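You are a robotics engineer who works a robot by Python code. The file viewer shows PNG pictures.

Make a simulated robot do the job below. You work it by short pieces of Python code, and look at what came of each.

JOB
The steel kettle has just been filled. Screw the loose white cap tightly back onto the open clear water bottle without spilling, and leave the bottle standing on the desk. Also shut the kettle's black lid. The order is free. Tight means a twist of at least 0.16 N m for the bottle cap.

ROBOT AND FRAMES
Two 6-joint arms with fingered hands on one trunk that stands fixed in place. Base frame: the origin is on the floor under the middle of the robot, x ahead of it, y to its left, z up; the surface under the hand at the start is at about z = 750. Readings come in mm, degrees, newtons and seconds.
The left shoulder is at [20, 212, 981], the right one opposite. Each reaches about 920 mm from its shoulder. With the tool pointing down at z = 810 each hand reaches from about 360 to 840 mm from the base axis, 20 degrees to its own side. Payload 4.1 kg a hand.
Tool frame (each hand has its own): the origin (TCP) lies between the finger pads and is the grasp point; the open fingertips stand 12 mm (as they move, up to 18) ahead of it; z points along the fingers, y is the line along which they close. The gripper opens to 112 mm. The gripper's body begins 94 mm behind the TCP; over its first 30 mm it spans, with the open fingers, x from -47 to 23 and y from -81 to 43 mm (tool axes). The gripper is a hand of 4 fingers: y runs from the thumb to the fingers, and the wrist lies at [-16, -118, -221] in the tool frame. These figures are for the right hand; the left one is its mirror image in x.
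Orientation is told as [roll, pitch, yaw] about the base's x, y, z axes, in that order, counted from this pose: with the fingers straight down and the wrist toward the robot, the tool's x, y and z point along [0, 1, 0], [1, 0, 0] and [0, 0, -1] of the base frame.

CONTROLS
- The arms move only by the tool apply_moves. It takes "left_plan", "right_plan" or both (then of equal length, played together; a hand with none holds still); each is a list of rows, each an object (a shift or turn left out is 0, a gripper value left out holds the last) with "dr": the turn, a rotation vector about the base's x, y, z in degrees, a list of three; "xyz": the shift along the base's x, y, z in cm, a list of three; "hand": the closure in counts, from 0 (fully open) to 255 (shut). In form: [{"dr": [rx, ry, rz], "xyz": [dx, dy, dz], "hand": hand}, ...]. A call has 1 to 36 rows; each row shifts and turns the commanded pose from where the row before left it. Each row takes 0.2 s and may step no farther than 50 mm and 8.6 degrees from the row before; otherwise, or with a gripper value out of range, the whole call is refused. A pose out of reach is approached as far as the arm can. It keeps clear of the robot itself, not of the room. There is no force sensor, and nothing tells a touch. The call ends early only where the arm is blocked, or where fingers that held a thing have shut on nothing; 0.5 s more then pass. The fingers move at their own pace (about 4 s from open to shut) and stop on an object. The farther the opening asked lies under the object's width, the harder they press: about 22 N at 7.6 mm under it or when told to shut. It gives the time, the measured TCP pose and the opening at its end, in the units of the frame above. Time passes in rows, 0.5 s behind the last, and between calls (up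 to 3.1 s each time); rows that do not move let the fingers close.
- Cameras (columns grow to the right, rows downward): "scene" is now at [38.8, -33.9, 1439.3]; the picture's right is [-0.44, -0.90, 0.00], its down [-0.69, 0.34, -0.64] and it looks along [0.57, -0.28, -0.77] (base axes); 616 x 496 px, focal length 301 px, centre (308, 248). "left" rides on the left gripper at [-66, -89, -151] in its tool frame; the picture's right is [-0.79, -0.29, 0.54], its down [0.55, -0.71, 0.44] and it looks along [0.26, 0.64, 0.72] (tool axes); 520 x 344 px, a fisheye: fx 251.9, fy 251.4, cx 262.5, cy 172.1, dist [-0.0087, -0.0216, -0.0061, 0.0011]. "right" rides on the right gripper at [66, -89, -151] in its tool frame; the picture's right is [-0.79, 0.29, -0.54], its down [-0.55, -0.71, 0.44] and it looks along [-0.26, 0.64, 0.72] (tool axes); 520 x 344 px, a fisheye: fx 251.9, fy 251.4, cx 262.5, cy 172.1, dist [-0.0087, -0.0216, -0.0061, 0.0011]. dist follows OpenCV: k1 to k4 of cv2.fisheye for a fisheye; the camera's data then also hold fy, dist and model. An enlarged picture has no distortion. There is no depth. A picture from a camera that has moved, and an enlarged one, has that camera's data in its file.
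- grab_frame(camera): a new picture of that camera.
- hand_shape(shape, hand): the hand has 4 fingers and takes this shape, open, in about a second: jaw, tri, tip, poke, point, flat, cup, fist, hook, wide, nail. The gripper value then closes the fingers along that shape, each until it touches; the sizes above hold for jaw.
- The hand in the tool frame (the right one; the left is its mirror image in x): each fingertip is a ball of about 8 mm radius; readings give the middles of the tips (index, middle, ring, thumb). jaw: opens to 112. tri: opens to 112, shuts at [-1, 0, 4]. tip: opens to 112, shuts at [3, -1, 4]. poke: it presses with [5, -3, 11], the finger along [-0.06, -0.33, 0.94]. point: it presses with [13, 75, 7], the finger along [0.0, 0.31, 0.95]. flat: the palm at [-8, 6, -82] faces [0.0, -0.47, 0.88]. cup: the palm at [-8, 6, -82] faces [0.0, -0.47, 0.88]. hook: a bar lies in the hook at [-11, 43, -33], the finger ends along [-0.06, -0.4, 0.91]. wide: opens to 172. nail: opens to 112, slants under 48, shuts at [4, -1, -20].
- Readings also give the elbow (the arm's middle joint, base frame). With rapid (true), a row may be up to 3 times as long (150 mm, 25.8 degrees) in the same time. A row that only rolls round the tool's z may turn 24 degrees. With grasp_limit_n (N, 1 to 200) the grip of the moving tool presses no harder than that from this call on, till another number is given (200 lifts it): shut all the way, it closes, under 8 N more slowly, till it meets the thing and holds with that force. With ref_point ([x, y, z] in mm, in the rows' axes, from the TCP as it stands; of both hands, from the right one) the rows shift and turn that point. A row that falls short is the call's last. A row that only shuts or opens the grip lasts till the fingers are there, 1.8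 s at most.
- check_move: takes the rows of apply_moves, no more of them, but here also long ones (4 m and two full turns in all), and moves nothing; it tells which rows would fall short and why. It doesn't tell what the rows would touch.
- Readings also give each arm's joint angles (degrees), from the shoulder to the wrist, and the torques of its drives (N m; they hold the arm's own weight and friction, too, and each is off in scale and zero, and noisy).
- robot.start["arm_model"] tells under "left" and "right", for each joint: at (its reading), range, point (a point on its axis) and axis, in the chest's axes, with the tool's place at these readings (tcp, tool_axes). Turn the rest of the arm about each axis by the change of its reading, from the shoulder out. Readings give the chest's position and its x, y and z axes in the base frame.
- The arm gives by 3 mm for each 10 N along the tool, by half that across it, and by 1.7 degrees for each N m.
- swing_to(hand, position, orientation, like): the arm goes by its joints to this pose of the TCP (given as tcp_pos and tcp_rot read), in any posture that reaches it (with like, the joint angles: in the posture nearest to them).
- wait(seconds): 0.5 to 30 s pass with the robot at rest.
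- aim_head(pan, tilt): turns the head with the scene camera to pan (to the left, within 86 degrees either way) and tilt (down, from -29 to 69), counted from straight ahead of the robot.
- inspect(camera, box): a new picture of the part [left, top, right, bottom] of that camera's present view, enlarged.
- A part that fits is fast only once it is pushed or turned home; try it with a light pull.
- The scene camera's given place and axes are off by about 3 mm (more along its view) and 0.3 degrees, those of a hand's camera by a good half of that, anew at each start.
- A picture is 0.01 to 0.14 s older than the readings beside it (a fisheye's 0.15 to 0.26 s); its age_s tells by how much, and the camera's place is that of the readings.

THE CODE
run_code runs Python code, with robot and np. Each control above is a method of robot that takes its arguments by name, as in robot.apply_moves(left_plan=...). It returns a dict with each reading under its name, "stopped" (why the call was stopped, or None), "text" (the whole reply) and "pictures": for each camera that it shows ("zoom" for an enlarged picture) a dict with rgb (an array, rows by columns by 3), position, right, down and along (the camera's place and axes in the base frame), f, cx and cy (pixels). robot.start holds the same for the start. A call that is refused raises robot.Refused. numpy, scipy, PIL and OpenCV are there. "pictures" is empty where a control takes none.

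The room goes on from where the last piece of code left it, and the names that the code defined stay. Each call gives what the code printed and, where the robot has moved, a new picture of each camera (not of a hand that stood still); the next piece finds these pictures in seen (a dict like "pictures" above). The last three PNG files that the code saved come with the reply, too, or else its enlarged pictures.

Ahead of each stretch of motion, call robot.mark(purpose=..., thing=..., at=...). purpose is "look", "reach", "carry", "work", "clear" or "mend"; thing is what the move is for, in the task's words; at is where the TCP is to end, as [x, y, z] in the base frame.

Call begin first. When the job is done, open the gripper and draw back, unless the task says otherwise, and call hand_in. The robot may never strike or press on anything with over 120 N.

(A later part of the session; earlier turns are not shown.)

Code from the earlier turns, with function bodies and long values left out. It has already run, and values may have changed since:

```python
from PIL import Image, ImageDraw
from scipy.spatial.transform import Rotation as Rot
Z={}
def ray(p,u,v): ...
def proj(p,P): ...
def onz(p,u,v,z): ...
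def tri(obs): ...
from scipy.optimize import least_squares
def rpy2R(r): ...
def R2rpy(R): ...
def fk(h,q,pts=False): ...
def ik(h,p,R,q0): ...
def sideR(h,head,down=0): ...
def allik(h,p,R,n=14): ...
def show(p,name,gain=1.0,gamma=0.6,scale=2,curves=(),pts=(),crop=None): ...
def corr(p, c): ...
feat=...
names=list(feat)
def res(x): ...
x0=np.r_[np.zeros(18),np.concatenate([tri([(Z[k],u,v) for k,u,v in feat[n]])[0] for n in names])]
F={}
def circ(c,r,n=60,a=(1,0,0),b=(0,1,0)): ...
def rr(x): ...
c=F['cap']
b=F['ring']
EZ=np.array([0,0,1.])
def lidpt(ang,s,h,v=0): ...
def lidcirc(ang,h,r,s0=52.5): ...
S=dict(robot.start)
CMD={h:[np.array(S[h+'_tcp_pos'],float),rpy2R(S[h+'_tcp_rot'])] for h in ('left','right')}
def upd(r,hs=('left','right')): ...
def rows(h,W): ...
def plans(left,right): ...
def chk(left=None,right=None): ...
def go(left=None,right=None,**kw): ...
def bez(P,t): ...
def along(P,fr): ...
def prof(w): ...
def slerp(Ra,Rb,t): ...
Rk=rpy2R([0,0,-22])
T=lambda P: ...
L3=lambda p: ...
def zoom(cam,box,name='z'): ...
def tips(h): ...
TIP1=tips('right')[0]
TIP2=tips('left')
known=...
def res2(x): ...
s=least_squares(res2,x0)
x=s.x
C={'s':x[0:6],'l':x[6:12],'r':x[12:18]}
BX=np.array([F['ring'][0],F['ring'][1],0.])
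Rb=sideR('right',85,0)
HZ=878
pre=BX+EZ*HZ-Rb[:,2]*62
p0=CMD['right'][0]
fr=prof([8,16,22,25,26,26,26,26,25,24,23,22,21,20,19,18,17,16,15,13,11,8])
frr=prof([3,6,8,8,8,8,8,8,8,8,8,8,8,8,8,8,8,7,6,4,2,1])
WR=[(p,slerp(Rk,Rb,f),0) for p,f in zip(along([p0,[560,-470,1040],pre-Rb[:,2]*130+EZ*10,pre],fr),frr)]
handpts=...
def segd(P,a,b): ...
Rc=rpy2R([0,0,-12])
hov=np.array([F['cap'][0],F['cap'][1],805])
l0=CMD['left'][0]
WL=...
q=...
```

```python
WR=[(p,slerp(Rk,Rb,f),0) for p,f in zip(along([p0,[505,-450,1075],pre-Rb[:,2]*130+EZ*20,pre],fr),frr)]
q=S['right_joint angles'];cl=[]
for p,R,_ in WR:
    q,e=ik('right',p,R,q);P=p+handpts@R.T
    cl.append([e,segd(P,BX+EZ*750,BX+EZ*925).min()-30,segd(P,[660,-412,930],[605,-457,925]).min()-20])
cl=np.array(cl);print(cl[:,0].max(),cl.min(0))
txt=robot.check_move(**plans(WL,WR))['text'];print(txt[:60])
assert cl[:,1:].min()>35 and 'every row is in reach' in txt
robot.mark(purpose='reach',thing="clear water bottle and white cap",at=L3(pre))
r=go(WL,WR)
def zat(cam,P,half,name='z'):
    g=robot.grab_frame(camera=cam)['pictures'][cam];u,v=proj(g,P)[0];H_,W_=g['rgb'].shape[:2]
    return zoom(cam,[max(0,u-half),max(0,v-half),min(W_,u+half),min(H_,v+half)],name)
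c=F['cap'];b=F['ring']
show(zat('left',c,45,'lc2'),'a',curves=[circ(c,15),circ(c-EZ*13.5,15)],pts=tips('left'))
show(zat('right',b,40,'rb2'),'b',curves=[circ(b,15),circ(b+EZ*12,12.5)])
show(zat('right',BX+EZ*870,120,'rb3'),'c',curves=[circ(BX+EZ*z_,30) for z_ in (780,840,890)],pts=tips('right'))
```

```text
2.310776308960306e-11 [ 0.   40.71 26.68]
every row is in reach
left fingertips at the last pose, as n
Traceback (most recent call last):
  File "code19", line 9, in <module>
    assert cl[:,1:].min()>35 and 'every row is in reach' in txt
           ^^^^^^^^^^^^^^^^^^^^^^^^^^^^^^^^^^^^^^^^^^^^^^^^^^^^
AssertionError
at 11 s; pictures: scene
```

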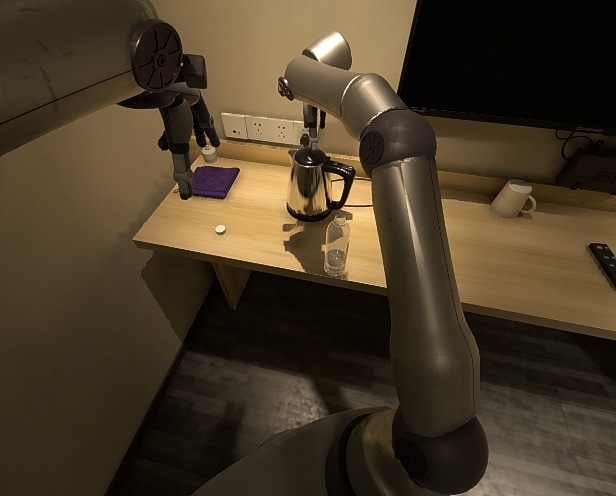

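```python
WR=[(p,slerp(Rk,Rb,f),0) for p,f in zip(along([p0,[470,-440,1095],pre-Rb[:,2]*115+EZ*30+[-10,0,0],pre],fr),frr)]
q=S['right_joint angles'];cl=[]
for p,R,_ in WR:
    q,e=ik('right',p,R,q);P=p+handpts@R.T
    cl.append([e,segd(P,BX+EZ*750,BX+EZ*925).min()-30,segd(P,[660,-412,930],[605,-457,925]).min()-20])
cl=np.array(cl);print(cl[:,0].max(),cl.min(0))
txt=robot.check_move(**plans(WL,WR))['text'];print(txt[:60])
assert cl[:,1:].min()>35 and 'every row is in reach' in txt
robot.mark(purpose='reach',thing="clear water bottle and white cap",at=L3(pre))
r=go(WL,WR)
def zat(cam,P,half,name='z'):
    g=robot.grab_frame(camera=cam)['pictures'][cam];u,v=proj(g,P)[0];H_,W_=g['rgb'].shape[:2]
    return zoom(cam,[max(0,u-half),max(0,v-half),min(W_,u+half),min(H_,v+half)],name)
c=F['cap'];b=F['ring']
show(zat('left',c,45,'lc2'),'a',curves=[circ(c,15),circ(c-EZ*13.5,15)],pts=tips('left'))
show(zat('right',b,40,'rb2'),'b',curves=[circ(b,15),circ(b+EZ*12,12.5)])
show(zat('right',BX+EZ*870,120,'rb3'),'c',curves=[circ(BX+EZ*z_,30) for z_ in (780,840,890)],pts=tips('right'))
```

```text
2.066759016643558e-11 [ 0.   40.71 31.87]
every row is in reach
left fingertips at the last pose, as n
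Traceback (most recent call last):
  File "code20", line 9, in <module>
    assert cl[:,1:].min()>35 and 'every row is in reach' in txt
           ^^^^^^^^^^^^^^^^^^^^^^^^^^^^^^^^^^^^^^^^^^^^^^^^^^^^
AssertionError
at 11 s; pictures: scene
```

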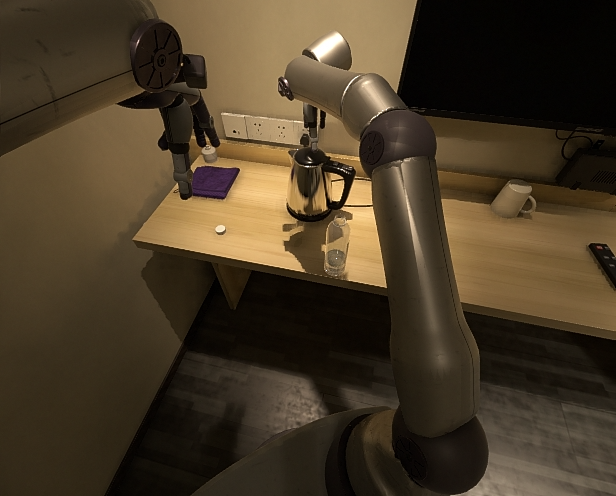

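```python
print(cl[:,2].round(0))
robot.mark(purpose='reach',thing="clear water bottle and white cap",at=L3(pre))
r=go(WL,WR)
def zat(cam,P,half,name='z'):
    g=robot.grab_frame(camera=cam)['pictures'][cam];u,v=proj(g,P)[0];H_,W_=g['rgb'].shape[:2]
    return zoom(cam,[max(0,u-half),max(0,v-half),min(W_,u+half),min(H_,v+half)],name)
c=F['cap'];b=F['ring']
show(zat('left',c,45,'lc2'),'a',curves=[circ(c,15),circ(c-EZ*13.5,15)],pts=tips('left'))
show(zat('right',b,40,'rb2'),'b',curves=[circ(b,15),circ(b+EZ*12,12.5)])
show(zat('right',BX+EZ*870,120,'rb3'),'c',curves=[circ(BX+EZ*z_,30) for z_ in (780,840,890)],pts=tips('right'))
```

```text
[53. 59. 65. 60. 56. 51. 45. 42. 34. 32. 35. 42. 51. 61. 63. 65. 70. 71. 70. 70. 71. 73.]
cmd left [726.18 -79.27 805.  ] [  0.   0. -12.]
cmd right [ 441.88 -382.67  878.  ] [90.  0. -5.]
t 15.5 stopped None
  left tcp_pos [726.4, -81.2, 805.2]
  left tcp_rot [-0.1, 0.4, -12.4]
  left grip_width 50.5
  left fingertips [[-8.6, 31.7, 3.7], [11.1, 32.2, 5.1], [27.3, -22.2, -45.4], [-0.1, -32.8, 3.2]]
  left joint angles [-26.6, 75.7, 0.0, 50.2, -46.3, 33.4, 42.7]
  left joint torques [-5.07, -24.46, 1.13, -6.96, -1.26, -0.75, 0.11]
  right tcp_pos [441.5, -383.5, 879.1]
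  right tcp_rot [90.1, -0.1, -4.8]
  right grip_width 104.7
  right fingertips [[11.3, 62.6, 4.1], [-10.9, 63.3, 4.2], [-33.9, 64.6, 0.6], [0.3, -63.8, 2.8]]
  right joint angles [52.4, 47.4, 0.0, 85.1, 73.4, 86.5, -56.8]
  right joint torques [-2.97, -18.0, -0.13, -3.02, 0.99, 1.85, -0.07]
at 17 s; pictures: scene, right, left, a.png, b.png, c.png
```

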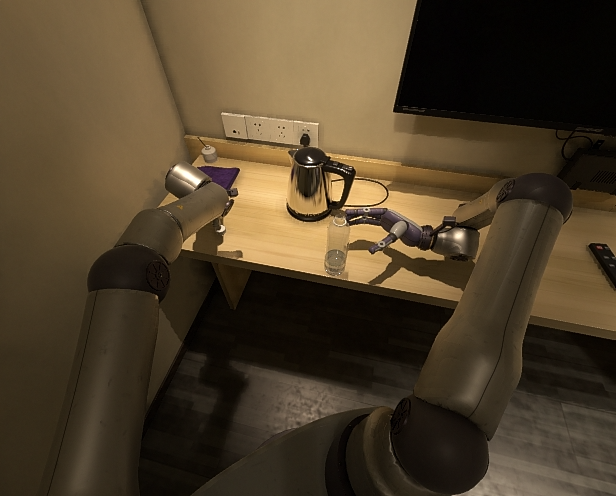

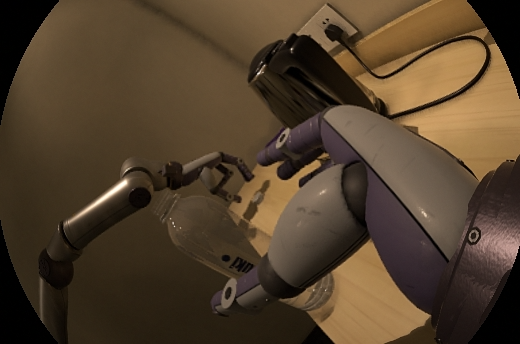

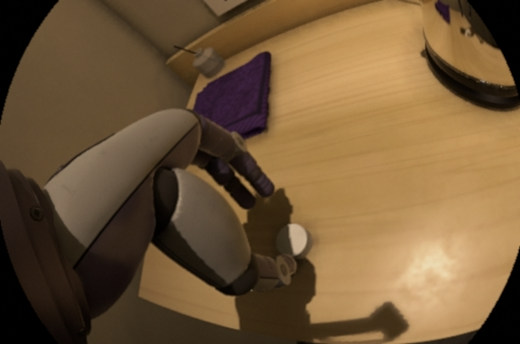

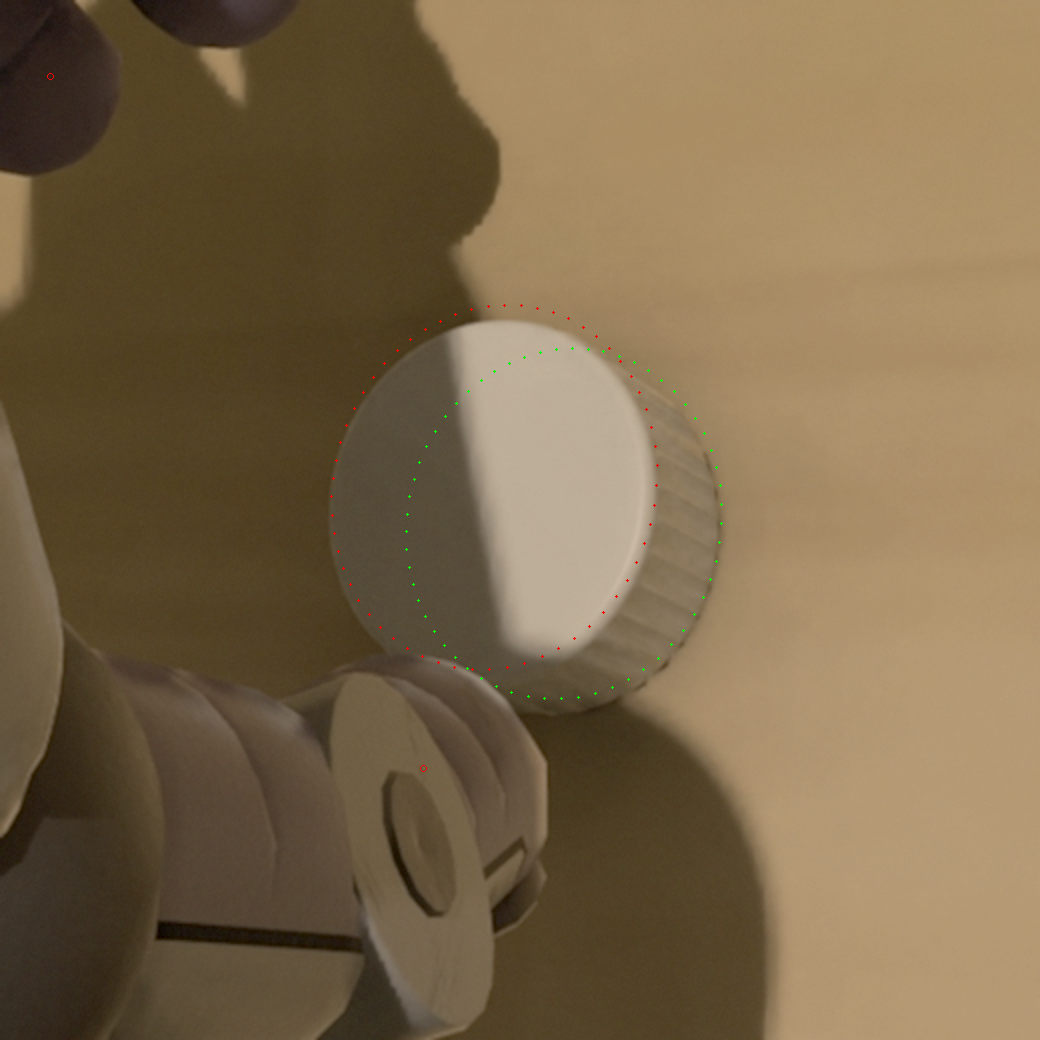

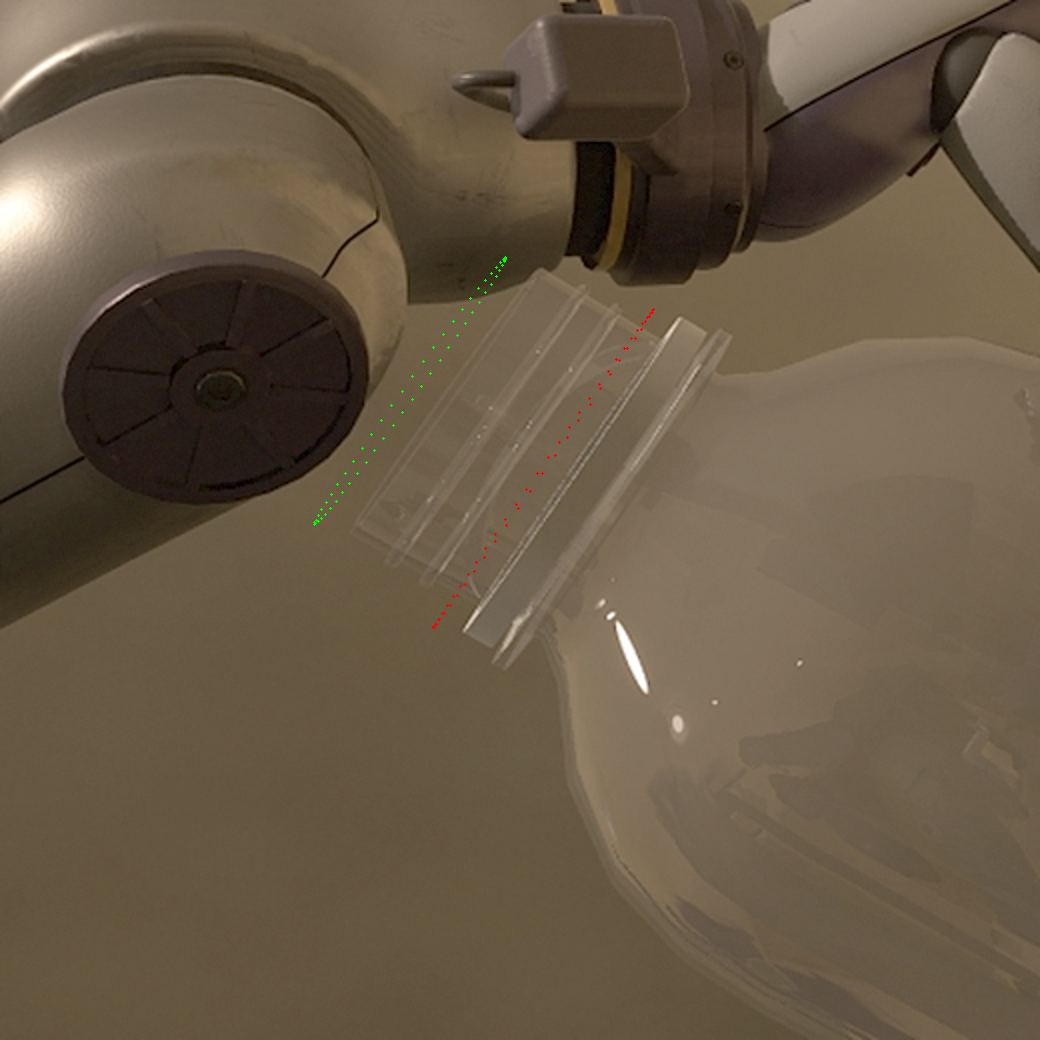

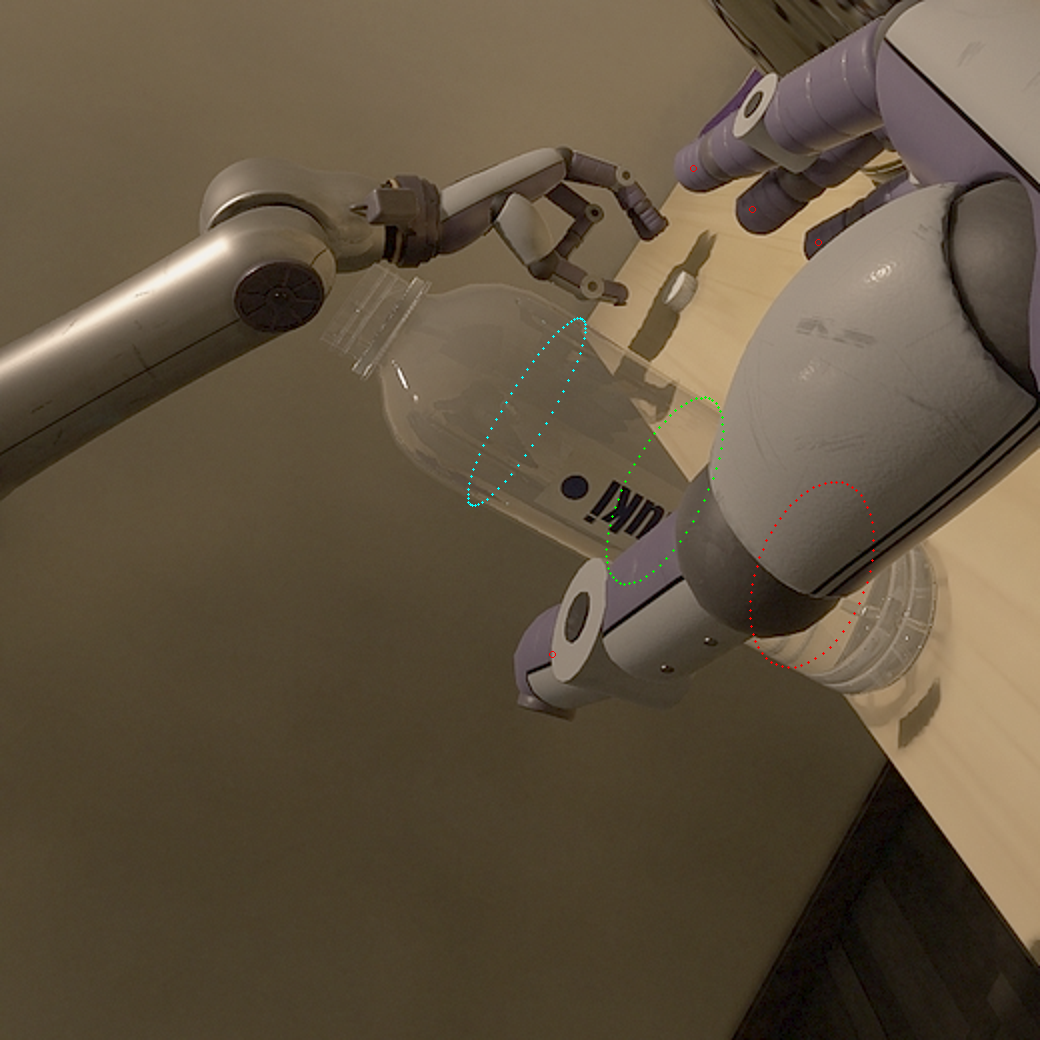

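```python
pz=zat('right',F['cap'],25,'rc2');show(pz,'a',curves=[circ(c,15),circ(c-EZ*13.5,15)],pts=tips('left'),scale=1)
feat['ring'].append(('rb2',572/2,474/2));feat['cap'].append(('lc2',493/2,501/2))
s=least_squares(res2,x0);x=s.x
C={'s':x[0:6],'l':x[6:12],'r':x[12:18]};print(C,s.cost)
for i,n in enumerate(names): F[n]=x[18+3*i:21+3*i];print(n,F[n],tri([(corr(Z[k],C[k[0]]),u,v) for k,u,v in feat[n]])[1])
c=F['cap'];b=F['ring']
show(corr(Z['rb2'],C['r']),'b',curves=[circ(b,15),circ(b+EZ*11.5,12.5)],scale=1)
show(zat('scene',c+EZ*20,25),'c',curves=[circ(c,15)],pts=tips('left'),scale=1)
g=robot.grab_frame(camera='left');print(g['text'])
```

```text
{'s': array([-0.18,  0.05,  0.11,  2.58, -1.53,  9.27]), 'l': array([ 0.04, -0.03,  0.05,  0.46,  0.13,  1.01]), 'r': array([-0.2 , -0.04, -0.11,  1.41,  0.26,  0.67])} 17.32757172331086
hinge [ 653.78 -392.55  941.08] [0.3, 0.6, 0.4]
tab [ 651.09 -417.61 1035.01] [0.1, 0.1, 0.1]
catch [ 739.07 -346.33  936.51] [0.4, 0.4, 0.4]
sw [ 610.7  -449.76  939.97] [0.1, 0.1, 0.1]
btn [ 643.55 -422.91  942.38] [0.5, 0.2, 0.3]
sock [ 885.26 -495.58  833.85] [0.4, 0.6, 0.4]
ring [ 447.82 -320.68  938.29] [0.4, 0.3, 0.3, 0.3]
cap [725.27 -78.87 763.6 ] [0.2, 0.2, 0.2, 0.3]
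taken
at 20 s; pictures: a.png, b.png, c.png
```

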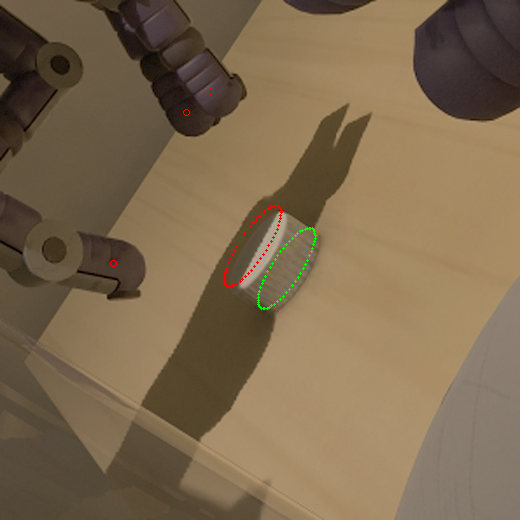

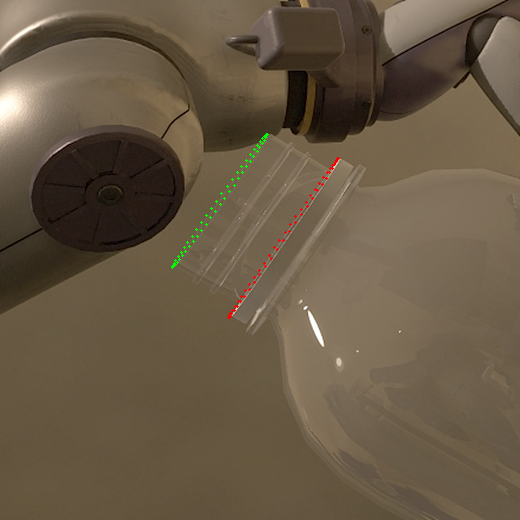

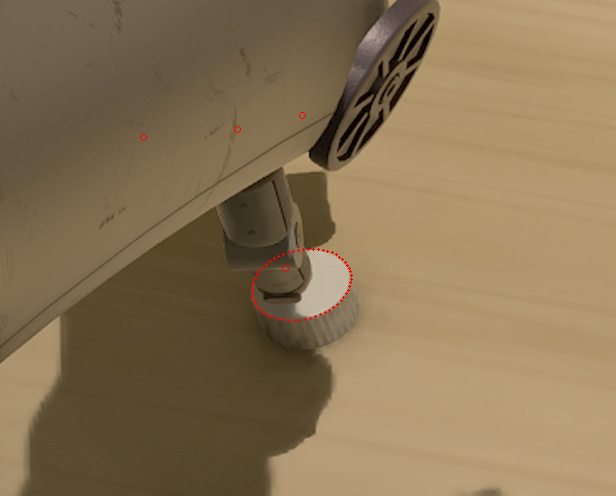

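```python
BX=np.array([F['ring'][0],F['ring'][1],0.])
gl=np.array([F['cap'][0],F['cap'][1],764.0])-Rc@np.array([0.8,-1.5,0])
gr=BX+EZ*HZ-Rb[:,2]*1.5
fr=prof([6,10,11,10,7,4,2])
l0=CMD['left'][0];p0=CMD['right'][0]
WL=[(l0+(gl-l0)*f,Rc,round(140+15*f)) for f in fr]
WR=[(p0+(gr-p0)*f,Rb,round(70*f)) for f in fr]
robot.mark(purpose='reach',thing="white cap and clear water bottle",at=L3(gl))
r=go(WL,WR)
show(zat('left',c,50),'a',curves=[circ(c,15)],pts=tips('left'),scale=1)
show(zat('right',c,25),'b',curves=[circ(c,15)],pts=tips('left'),scale=1)
show(zat('scene',BX+EZ*870,45),'c',curves=[circ(b,15),circ(BX+EZ*878,30)],pts=tips('right'),scale=1)
```

```text
cmd left [726.58 -79.97 764.  ] [  0.   0. -12.]
cmd right [ 447.69 -322.17  878.  ] [90.  0. -5.]
t 21.6 stopped None
  left tcp_pos [726.8, -80.0, 764.5]
  left tcp_rot [-0.1, 0.4, -12.4]
  left grip_width 45.4
  left fingertips [[-9.8, 29.7, 4.3], [10.7, 30.5, 3.9], [26.9, -21.9, -45.2], [-0.1, -30.6, 2.8]]
  left joint angles [-25.1, 78.6, 0.0, 52.3, -52.2, 29.2, 48.5]
  left joint torques [-5.12, -24.78, 1.12, -6.51, -1.11, -0.63, 0.11]
  right tcp_pos [447.6, -322.5, 879.5]
  right tcp_rot [90.1, -0.1, -4.8]
  right grip_width 78.1
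  right fingertips [[10.2, 46.7, 4.4], [-11.5, 48.3, 3.9], [-32.8, 48.9, -0.2], [0.1, -44.7, 4.2]]
  right joint angles [47.9, 45.9, 0.0, 95.3, 77.5, 81.3, -64.6]
  right joint torques [-3.11, -16.3, -0.17, -2.29, 0.94, 2.01, -0.1]
at 22 s; pictures: scene, right, left, a.png, b.png, c.png
```

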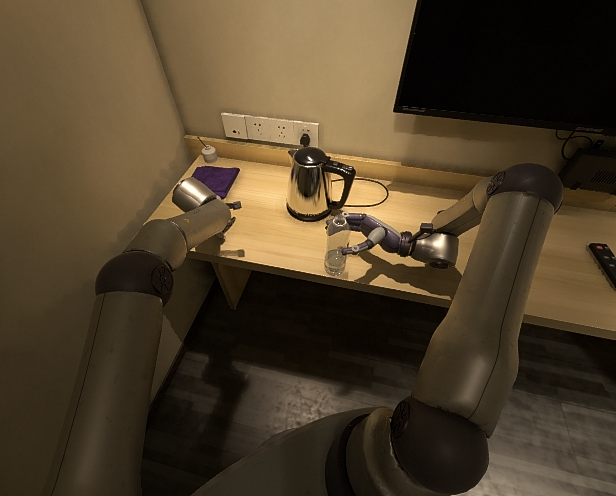

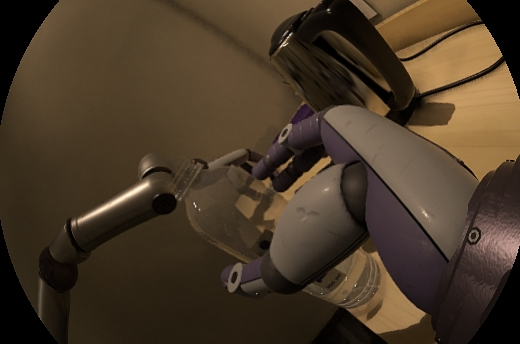

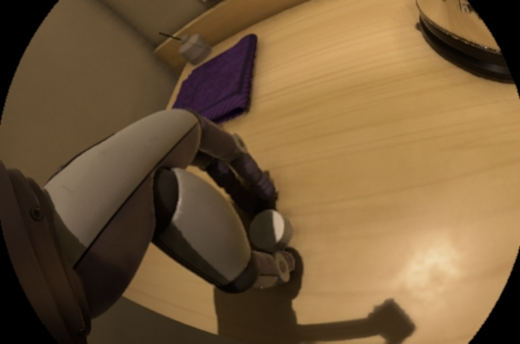

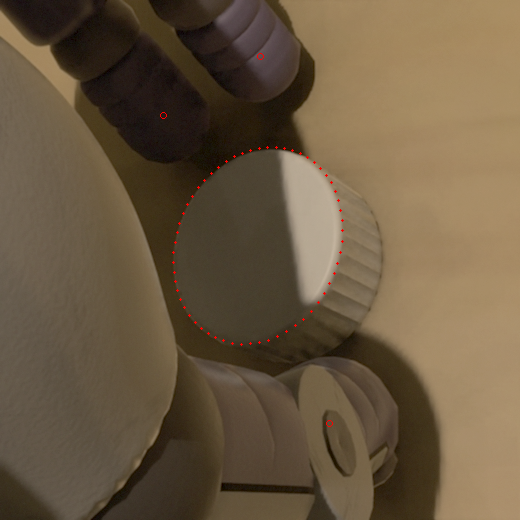

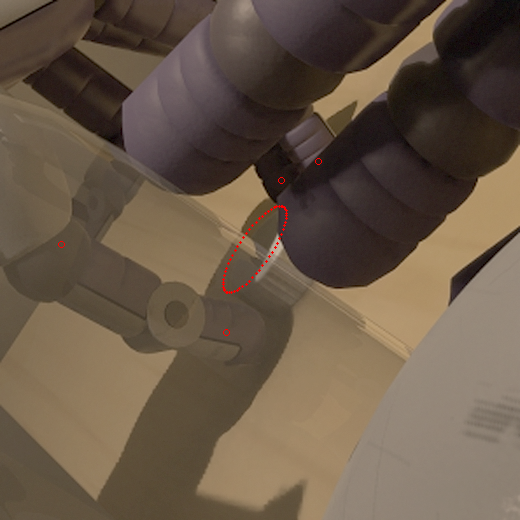

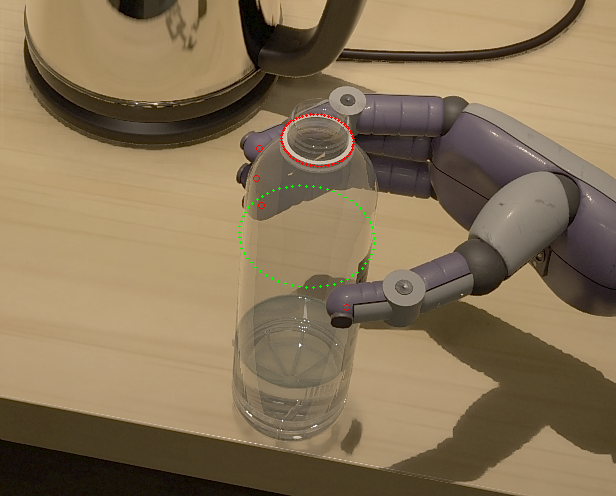

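```python
zat('right',b,45,'rn0');zoom('scene',[295,200,380,285],'sb0')
WL=[(gl-EZ*1.2,Rc,170),(gl-EZ*1.2,Rc,182),(gl-EZ*1.2,Rc,194),(gl-EZ*1.2,Rc,206),(gl-EZ*1.2,Rc,255),(gl-EZ*1.2,Rc,255)]
WR=[(gr,Rb,h_) for h_ in (85,100,112,124,255,255)]
robot.mark(purpose='reach',thing="white cap and clear water bottle",at=L3(WL[-1][0]))
r=go(WL,WR,grasp_limit_n=12)
show(zat('left',c,50),'a',curves=[circ(c,15)],pts=tips('left'),scale=1)
show(zat('right',b,45,'rn1'),'b',curves=[circ(b,15),circ(b+EZ*11.5,12.5)],scale=1)
show(zoom('scene',[295,200,380,285],'sb1'),'c',curves=[circ(b,15),circ(BX+EZ*757,29)],pts=tips('right'),scale=1)
```

```text
cmd left [726.58 -79.97 762.8 ] [  0.   0. -12.]
cmd right [ 447.69 -322.17  878.  ] [90.  0. -5.]
t 24.4 stopped None
  left tcp_pos [727.8, -80.1, 762.7]
  left tcp_rot [-0.2, 0.4, -12.4]
  left grip_width 26.0
  left fingertips [[-8.0, 20.7, 4.3], [11.0, 20.0, 4.7], [26.9, -24.2, -61.6], [-0.5, -18.3, 1.5]]
  left joint angles [-25.1, 78.6, 0.0, 52.3, -52.3, 29.1, 48.6]
  left joint torques [-4.96, -24.71, 1.03, -6.58, -1.08, -0.6, 0.06]
  right tcp_pos [447.6, -322.7, 879.4]
  right tcp_rot [90.1, -0.2, -4.8]
  right grip_width 50.2
  right fingertips [[8.3, 33.6, 5.0], [-11.2, 33.9, 4.0], [-30.6, 32.4, -0.4], [0.3, -32.9, 3.5]]
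  right joint angles [48.0, 46.0, 0.0, 95.3, 77.5, 81.3, -64.6]
  right joint torques [-3.24, -16.3, -0.12, -2.15, 1.01, 2.09, -0.12]
at 24 s; pictures: scene, right, left, a.png, b.png, c.png
```

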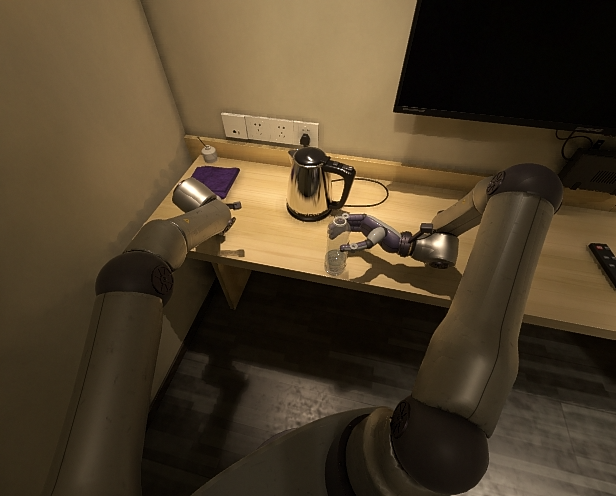

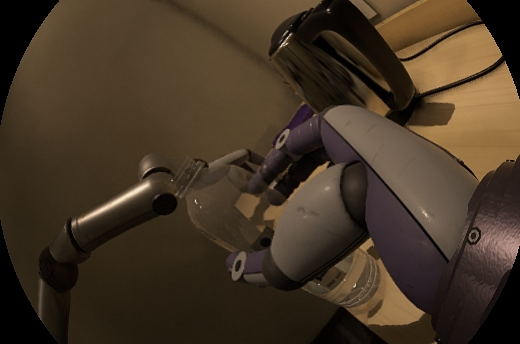

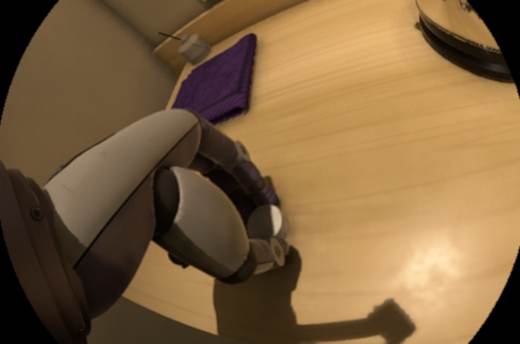

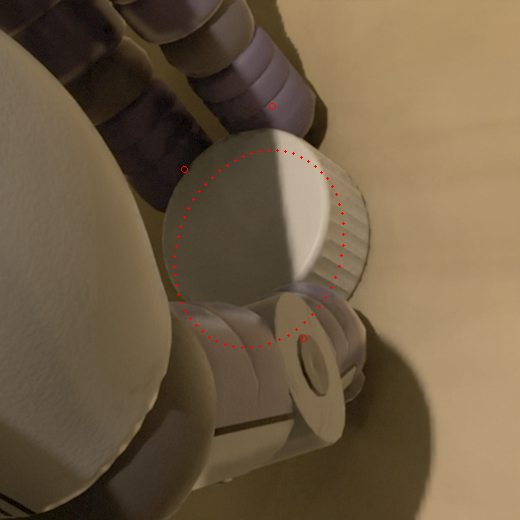

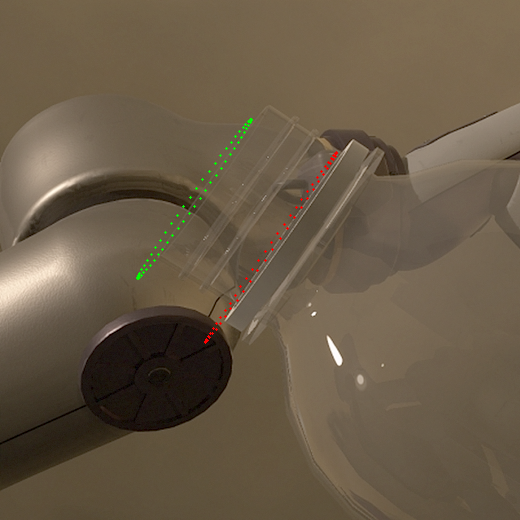

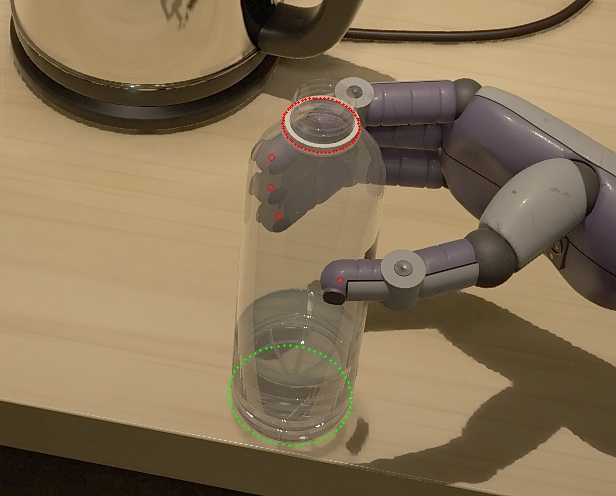

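```python
g=robot.grab_frame(camera='right');print(g.keys())
pz=zat('right',b,45,'rn2')
A=np.dstack([Z['rn0']['rgb'][...,1],Z['rn2']['rgb'][...,1],Z['rn2']['rgb'][...,1]])
Image.fromarray((255*(A/255.)**0.6).astype(np.uint8)).resize((1040,1040)).save('a.png')
zoom('scene',[295,200,380,285],'sb2')
A=np.dstack([Z['sb0']['rgb'][...,1],Z['sb2']['rgb'][...,1],Z['sb2']['rgb'][...,1]])
Image.fromarray((255*(A/255.)**0.6).astype(np.uint8)).resize((1232,992)).save('b.png')
show(zat('left',c,35,'lc3'),'c',pts=tips('left'),scale=2)
```

```text
dict_keys(['stopped', 'text', 'taken', 'pictures'])
at 24 s; pictures: a.png, b.png, c.png
```

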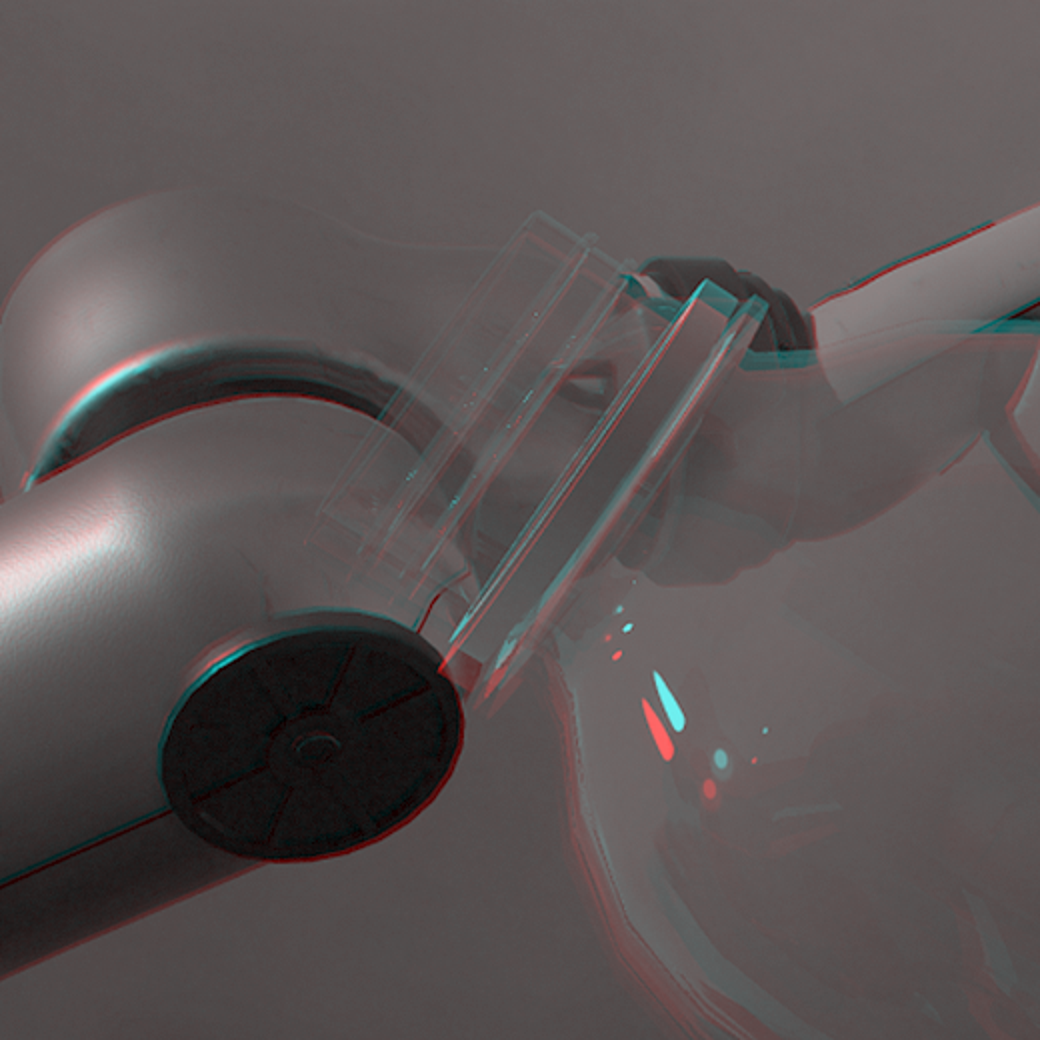

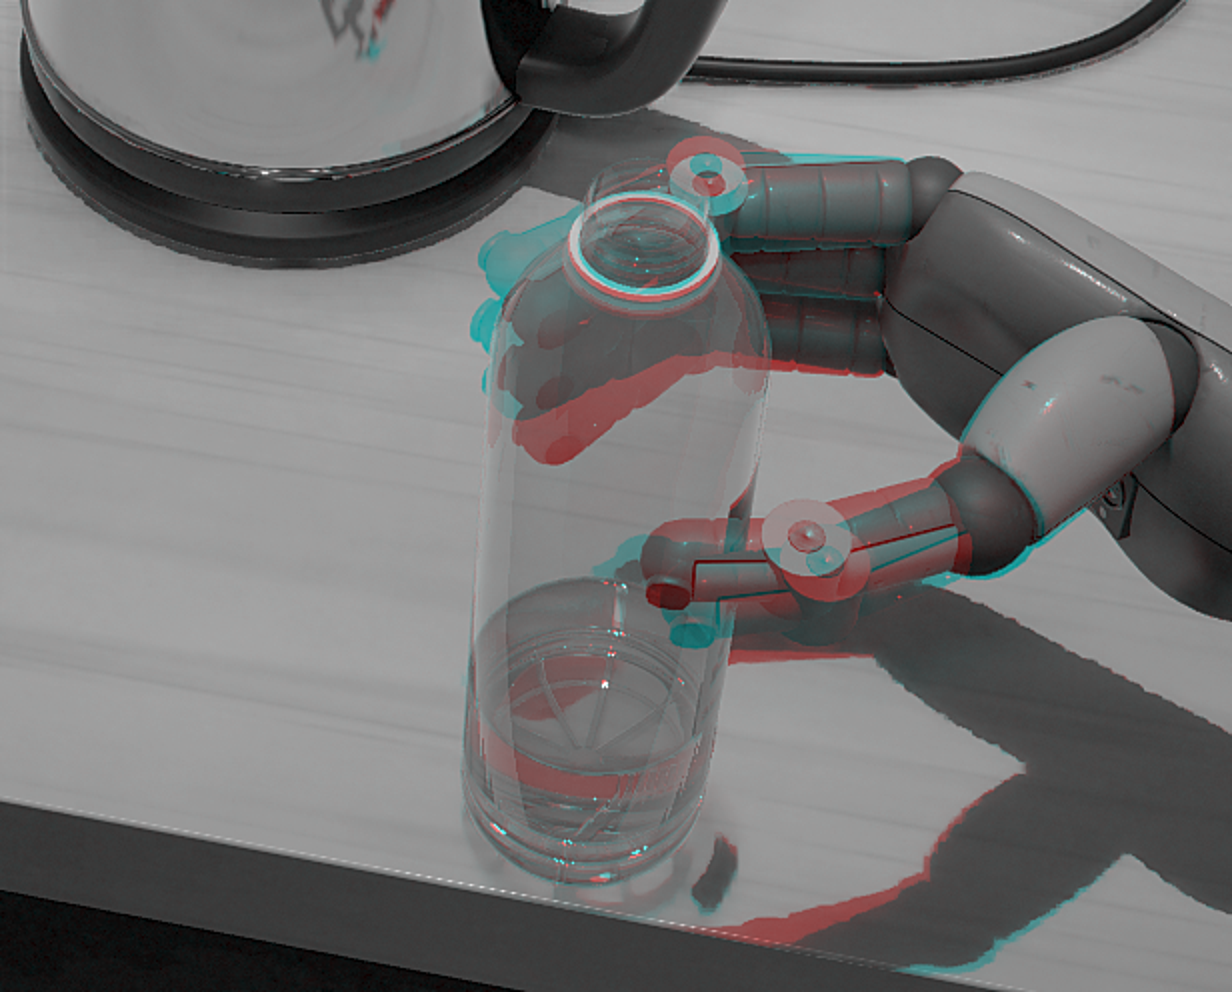

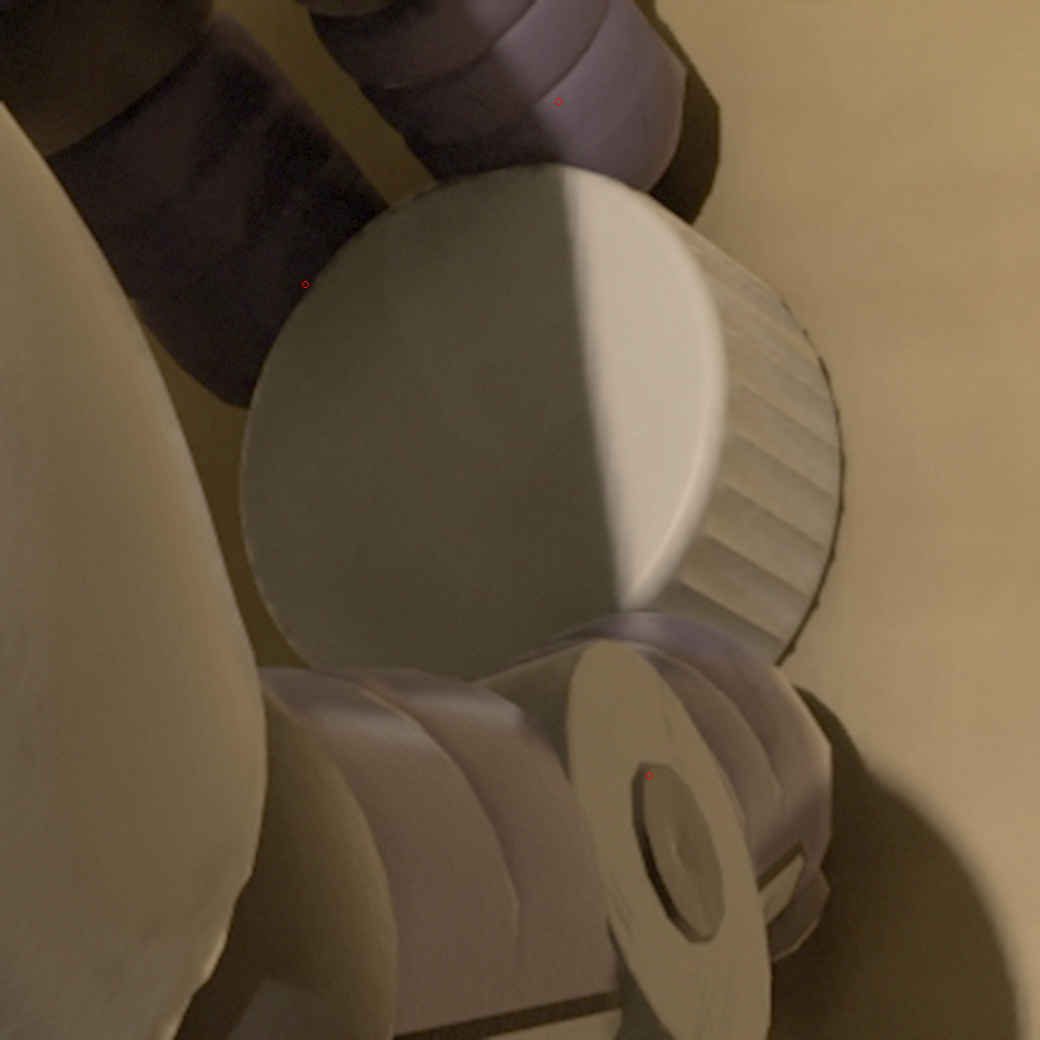

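```python
def capfit(obs,c0,fixz=None,fixtilt=False,H=13.3):
    # obs: list of (pic, kind, pts); c0 top centre
    def f(x):
        n=np.array([np.tan(np.radians(x[3])),np.tan(np.radians(x[4])),1]);n/=np.linalg.norm(n);r=[]
        for p,kind,pts in obs:
            cc=x[:3]-(n*H if kind=='bot' else 0)
            for u,v in pts:
                o,d=ray(p,u,v);P=o+d*((cc-o)@n)/(d@n);r.append((np.linalg.norm(P-cc)-15.1)/0.15)
        if fixz is not None: r.append((x[2]-fixz)/0.3)
        r+=list(x[3:]/(0.1 if fixtilt else 10))
        return r
    s=least_squares(f,np.r_[c0,0,0]);return s.x,np.abs(s.fun).max()
pl=corr(Z['lc3'],C['l'])
top=np.array([(240,490),(260,370),(330,258),(440,182),(540,164),(640,190),(705,260),(728,380),(712,500),(660,595),(262,600),(305,662)])/2
bot=np.array([(800,330),(830,400),(841,480),(828,560),(790,645)])/2
xc,e=capfit([(pl,'top',top),(pl,'bot',bot)],c,fixz=763.5);print(xc,e)
def pose(h): return np.array(S[h+'_tcp_pos'],float),rpy2R(S[h+'_tcp_rot'])
pL,RL=pose('left');capT=RL.T@(xc[:3]-pL);print('cap top in tool',capT)
b0,e=tri([(corr(Z['rn0'],C['r']),(700+440)/4,(306+670)/4),(corr(Z['sb0'],C['s']),321.5,124)]);print(b0,e)
b2,e=tri([(corr(Z['rn2'],C['r']),(708+448)/4,(280+644)/4),(corr(Z['sb2'],C['s']),320,121.5)]);print(b2,e)
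Y0=12
Rs=rpy2R([0,0,Y0]);ab=b2+EZ*(11.5+13.5+8)-Rs@capT;print(ab)
l0=CMD['left'][0]
fr=prof([5,12,22,30,36,38,38,38,38,36,32,27,21,14,8,4])
WL=[(p,slerp(Rc,Rs,(f-0.05)/0.9)) for p,f in zip(along([l0,l0+[0,0,110],[600,-190,1040],ab+[0,0,65],ab],fr),fr)]
for w in WL: print(w[0].round(0))
chk(WL+[(ab-EZ*17,rpy2R([0,0,y])) for y in np.linspace(Y0,-100,15)])
```

```text
[730.45 -79.46 763.39   0.41  -2.99] 1.6934865404500243
cap top in tool [ 1.19  2.45 -0.72]
[ 448.72 -321.52  937.21] [0.2, 0.2]
[ 450.39 -321.78  937.49] [0.1, 0.1]
[ 448.25 -323.46  969.77]
[726. -80. 769.]
[725. -81. 784.]
[719. -87. 811.]
[706. -98. 844.]
[ 686. -115.  881.]
[ 661. -138.  915.]
[ 632. -162.  945.]
[ 601. -189.  969.]
[ 568. -218.  989.]
[ 535. -247. 1001.]
[ 505. -273. 1007.]
[ 480. -296. 1005.]
[ 461. -312.  996.]
[ 451. -321.  984.]
[ 449. -323.  975.]
[ 448. -323.  970.]
left_plan 31 steps [6, 15, 28, 38, 45, 48, 48, 48, 48, 45, 40, 34, 26, 18, 10, 5, 17, 0, 0, 0, 0, 0, 0, 0, 0, 0, 0, 0, 0, 0, 0] max turn 8.000000000000027
every row is in reach
left fingertips at the last pose, as now bent (base frame): [[437.0, -343.0, 949.0], [456.0, -345.0, 949.0], [479.0, -305.0, 1015.0], [452.0, -305.0, 951.0]]
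at 24 s; pictures: scene
```

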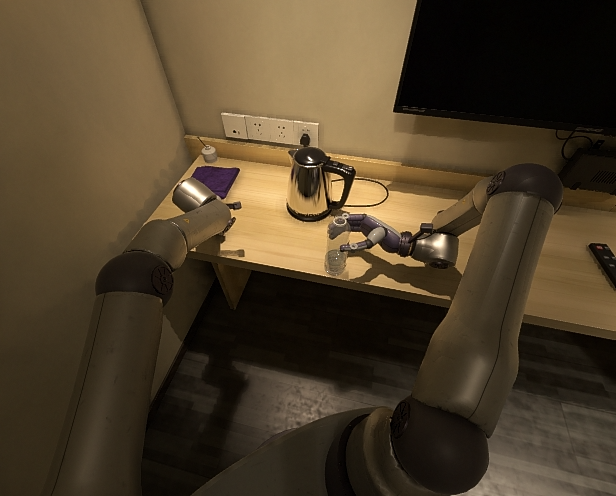

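```python
robot.mark(purpose='carry',thing="white cap",at=L3(ab))
r=go(WL);upd(r,['right'])
pL,RL=pose('left');cc=pL+RL@capT;print(cc)
show(zat('right',b2+EZ*18,50,'rn3'),'a',curves=[circ(b2,15),circ(b2+EZ*11.5,12.5),circ(cc,15),circ(cc-EZ*13.3,15)],pts=tips('left'))
show(zat('left',cc-EZ*14,45,'lc4'),'b',curves=[circ(b2,15),circ(b2+EZ*11.5,12.5),circ(cc,15),circ(cc-EZ*13.3,15)])
```

```text
cmd left [ 448.25 -323.46  969.77] [ 0.  0. 12.]
t 27.9 stopped None
  left tcp_pos [448.5, -322.6, 970.7]
  left tcp_rot [-0.1, -0.1, 11.7]
  left grip_width 26.0
  left fingertips [[-8.0, 20.7, 4.3], [11.0, 20.0, 4.7], [26.9, -24.2, -61.6], [-0.5, -18.3, 1.5]]
  left joint angles [-65.9, 75.3, 0.0, 39.9, -45.4, 78.4, 86.0]
  left joint torques [-1.74, -24.06, 1.06, -6.56, -1.83, -0.1, 0.09]
t 27.9 stopped None
  right tcp_pos [447.6, -322.7, 879.4]
  right tcp_rot [90.1, -0.2, -4.8]
  right grip_width 49.5
  right fingertips [[8.3, 33.6, 5.0], [-11.0, 33.6, 4.0], [-30.6, 32.4, -0.4], [0.5, -34.4, 2.7]]
  right joint angles [48.0, 46.0, 0.0, 95.3, 77.5, 81.3, -64.6]
  right joint torques [-3.19, -16.79, -0.11, -1.98, 0.94, 1.88, -0.12]
[ 450.65 -320.94  971.42]
at 28 s; pictures: scene, left, a.png, b.png
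```

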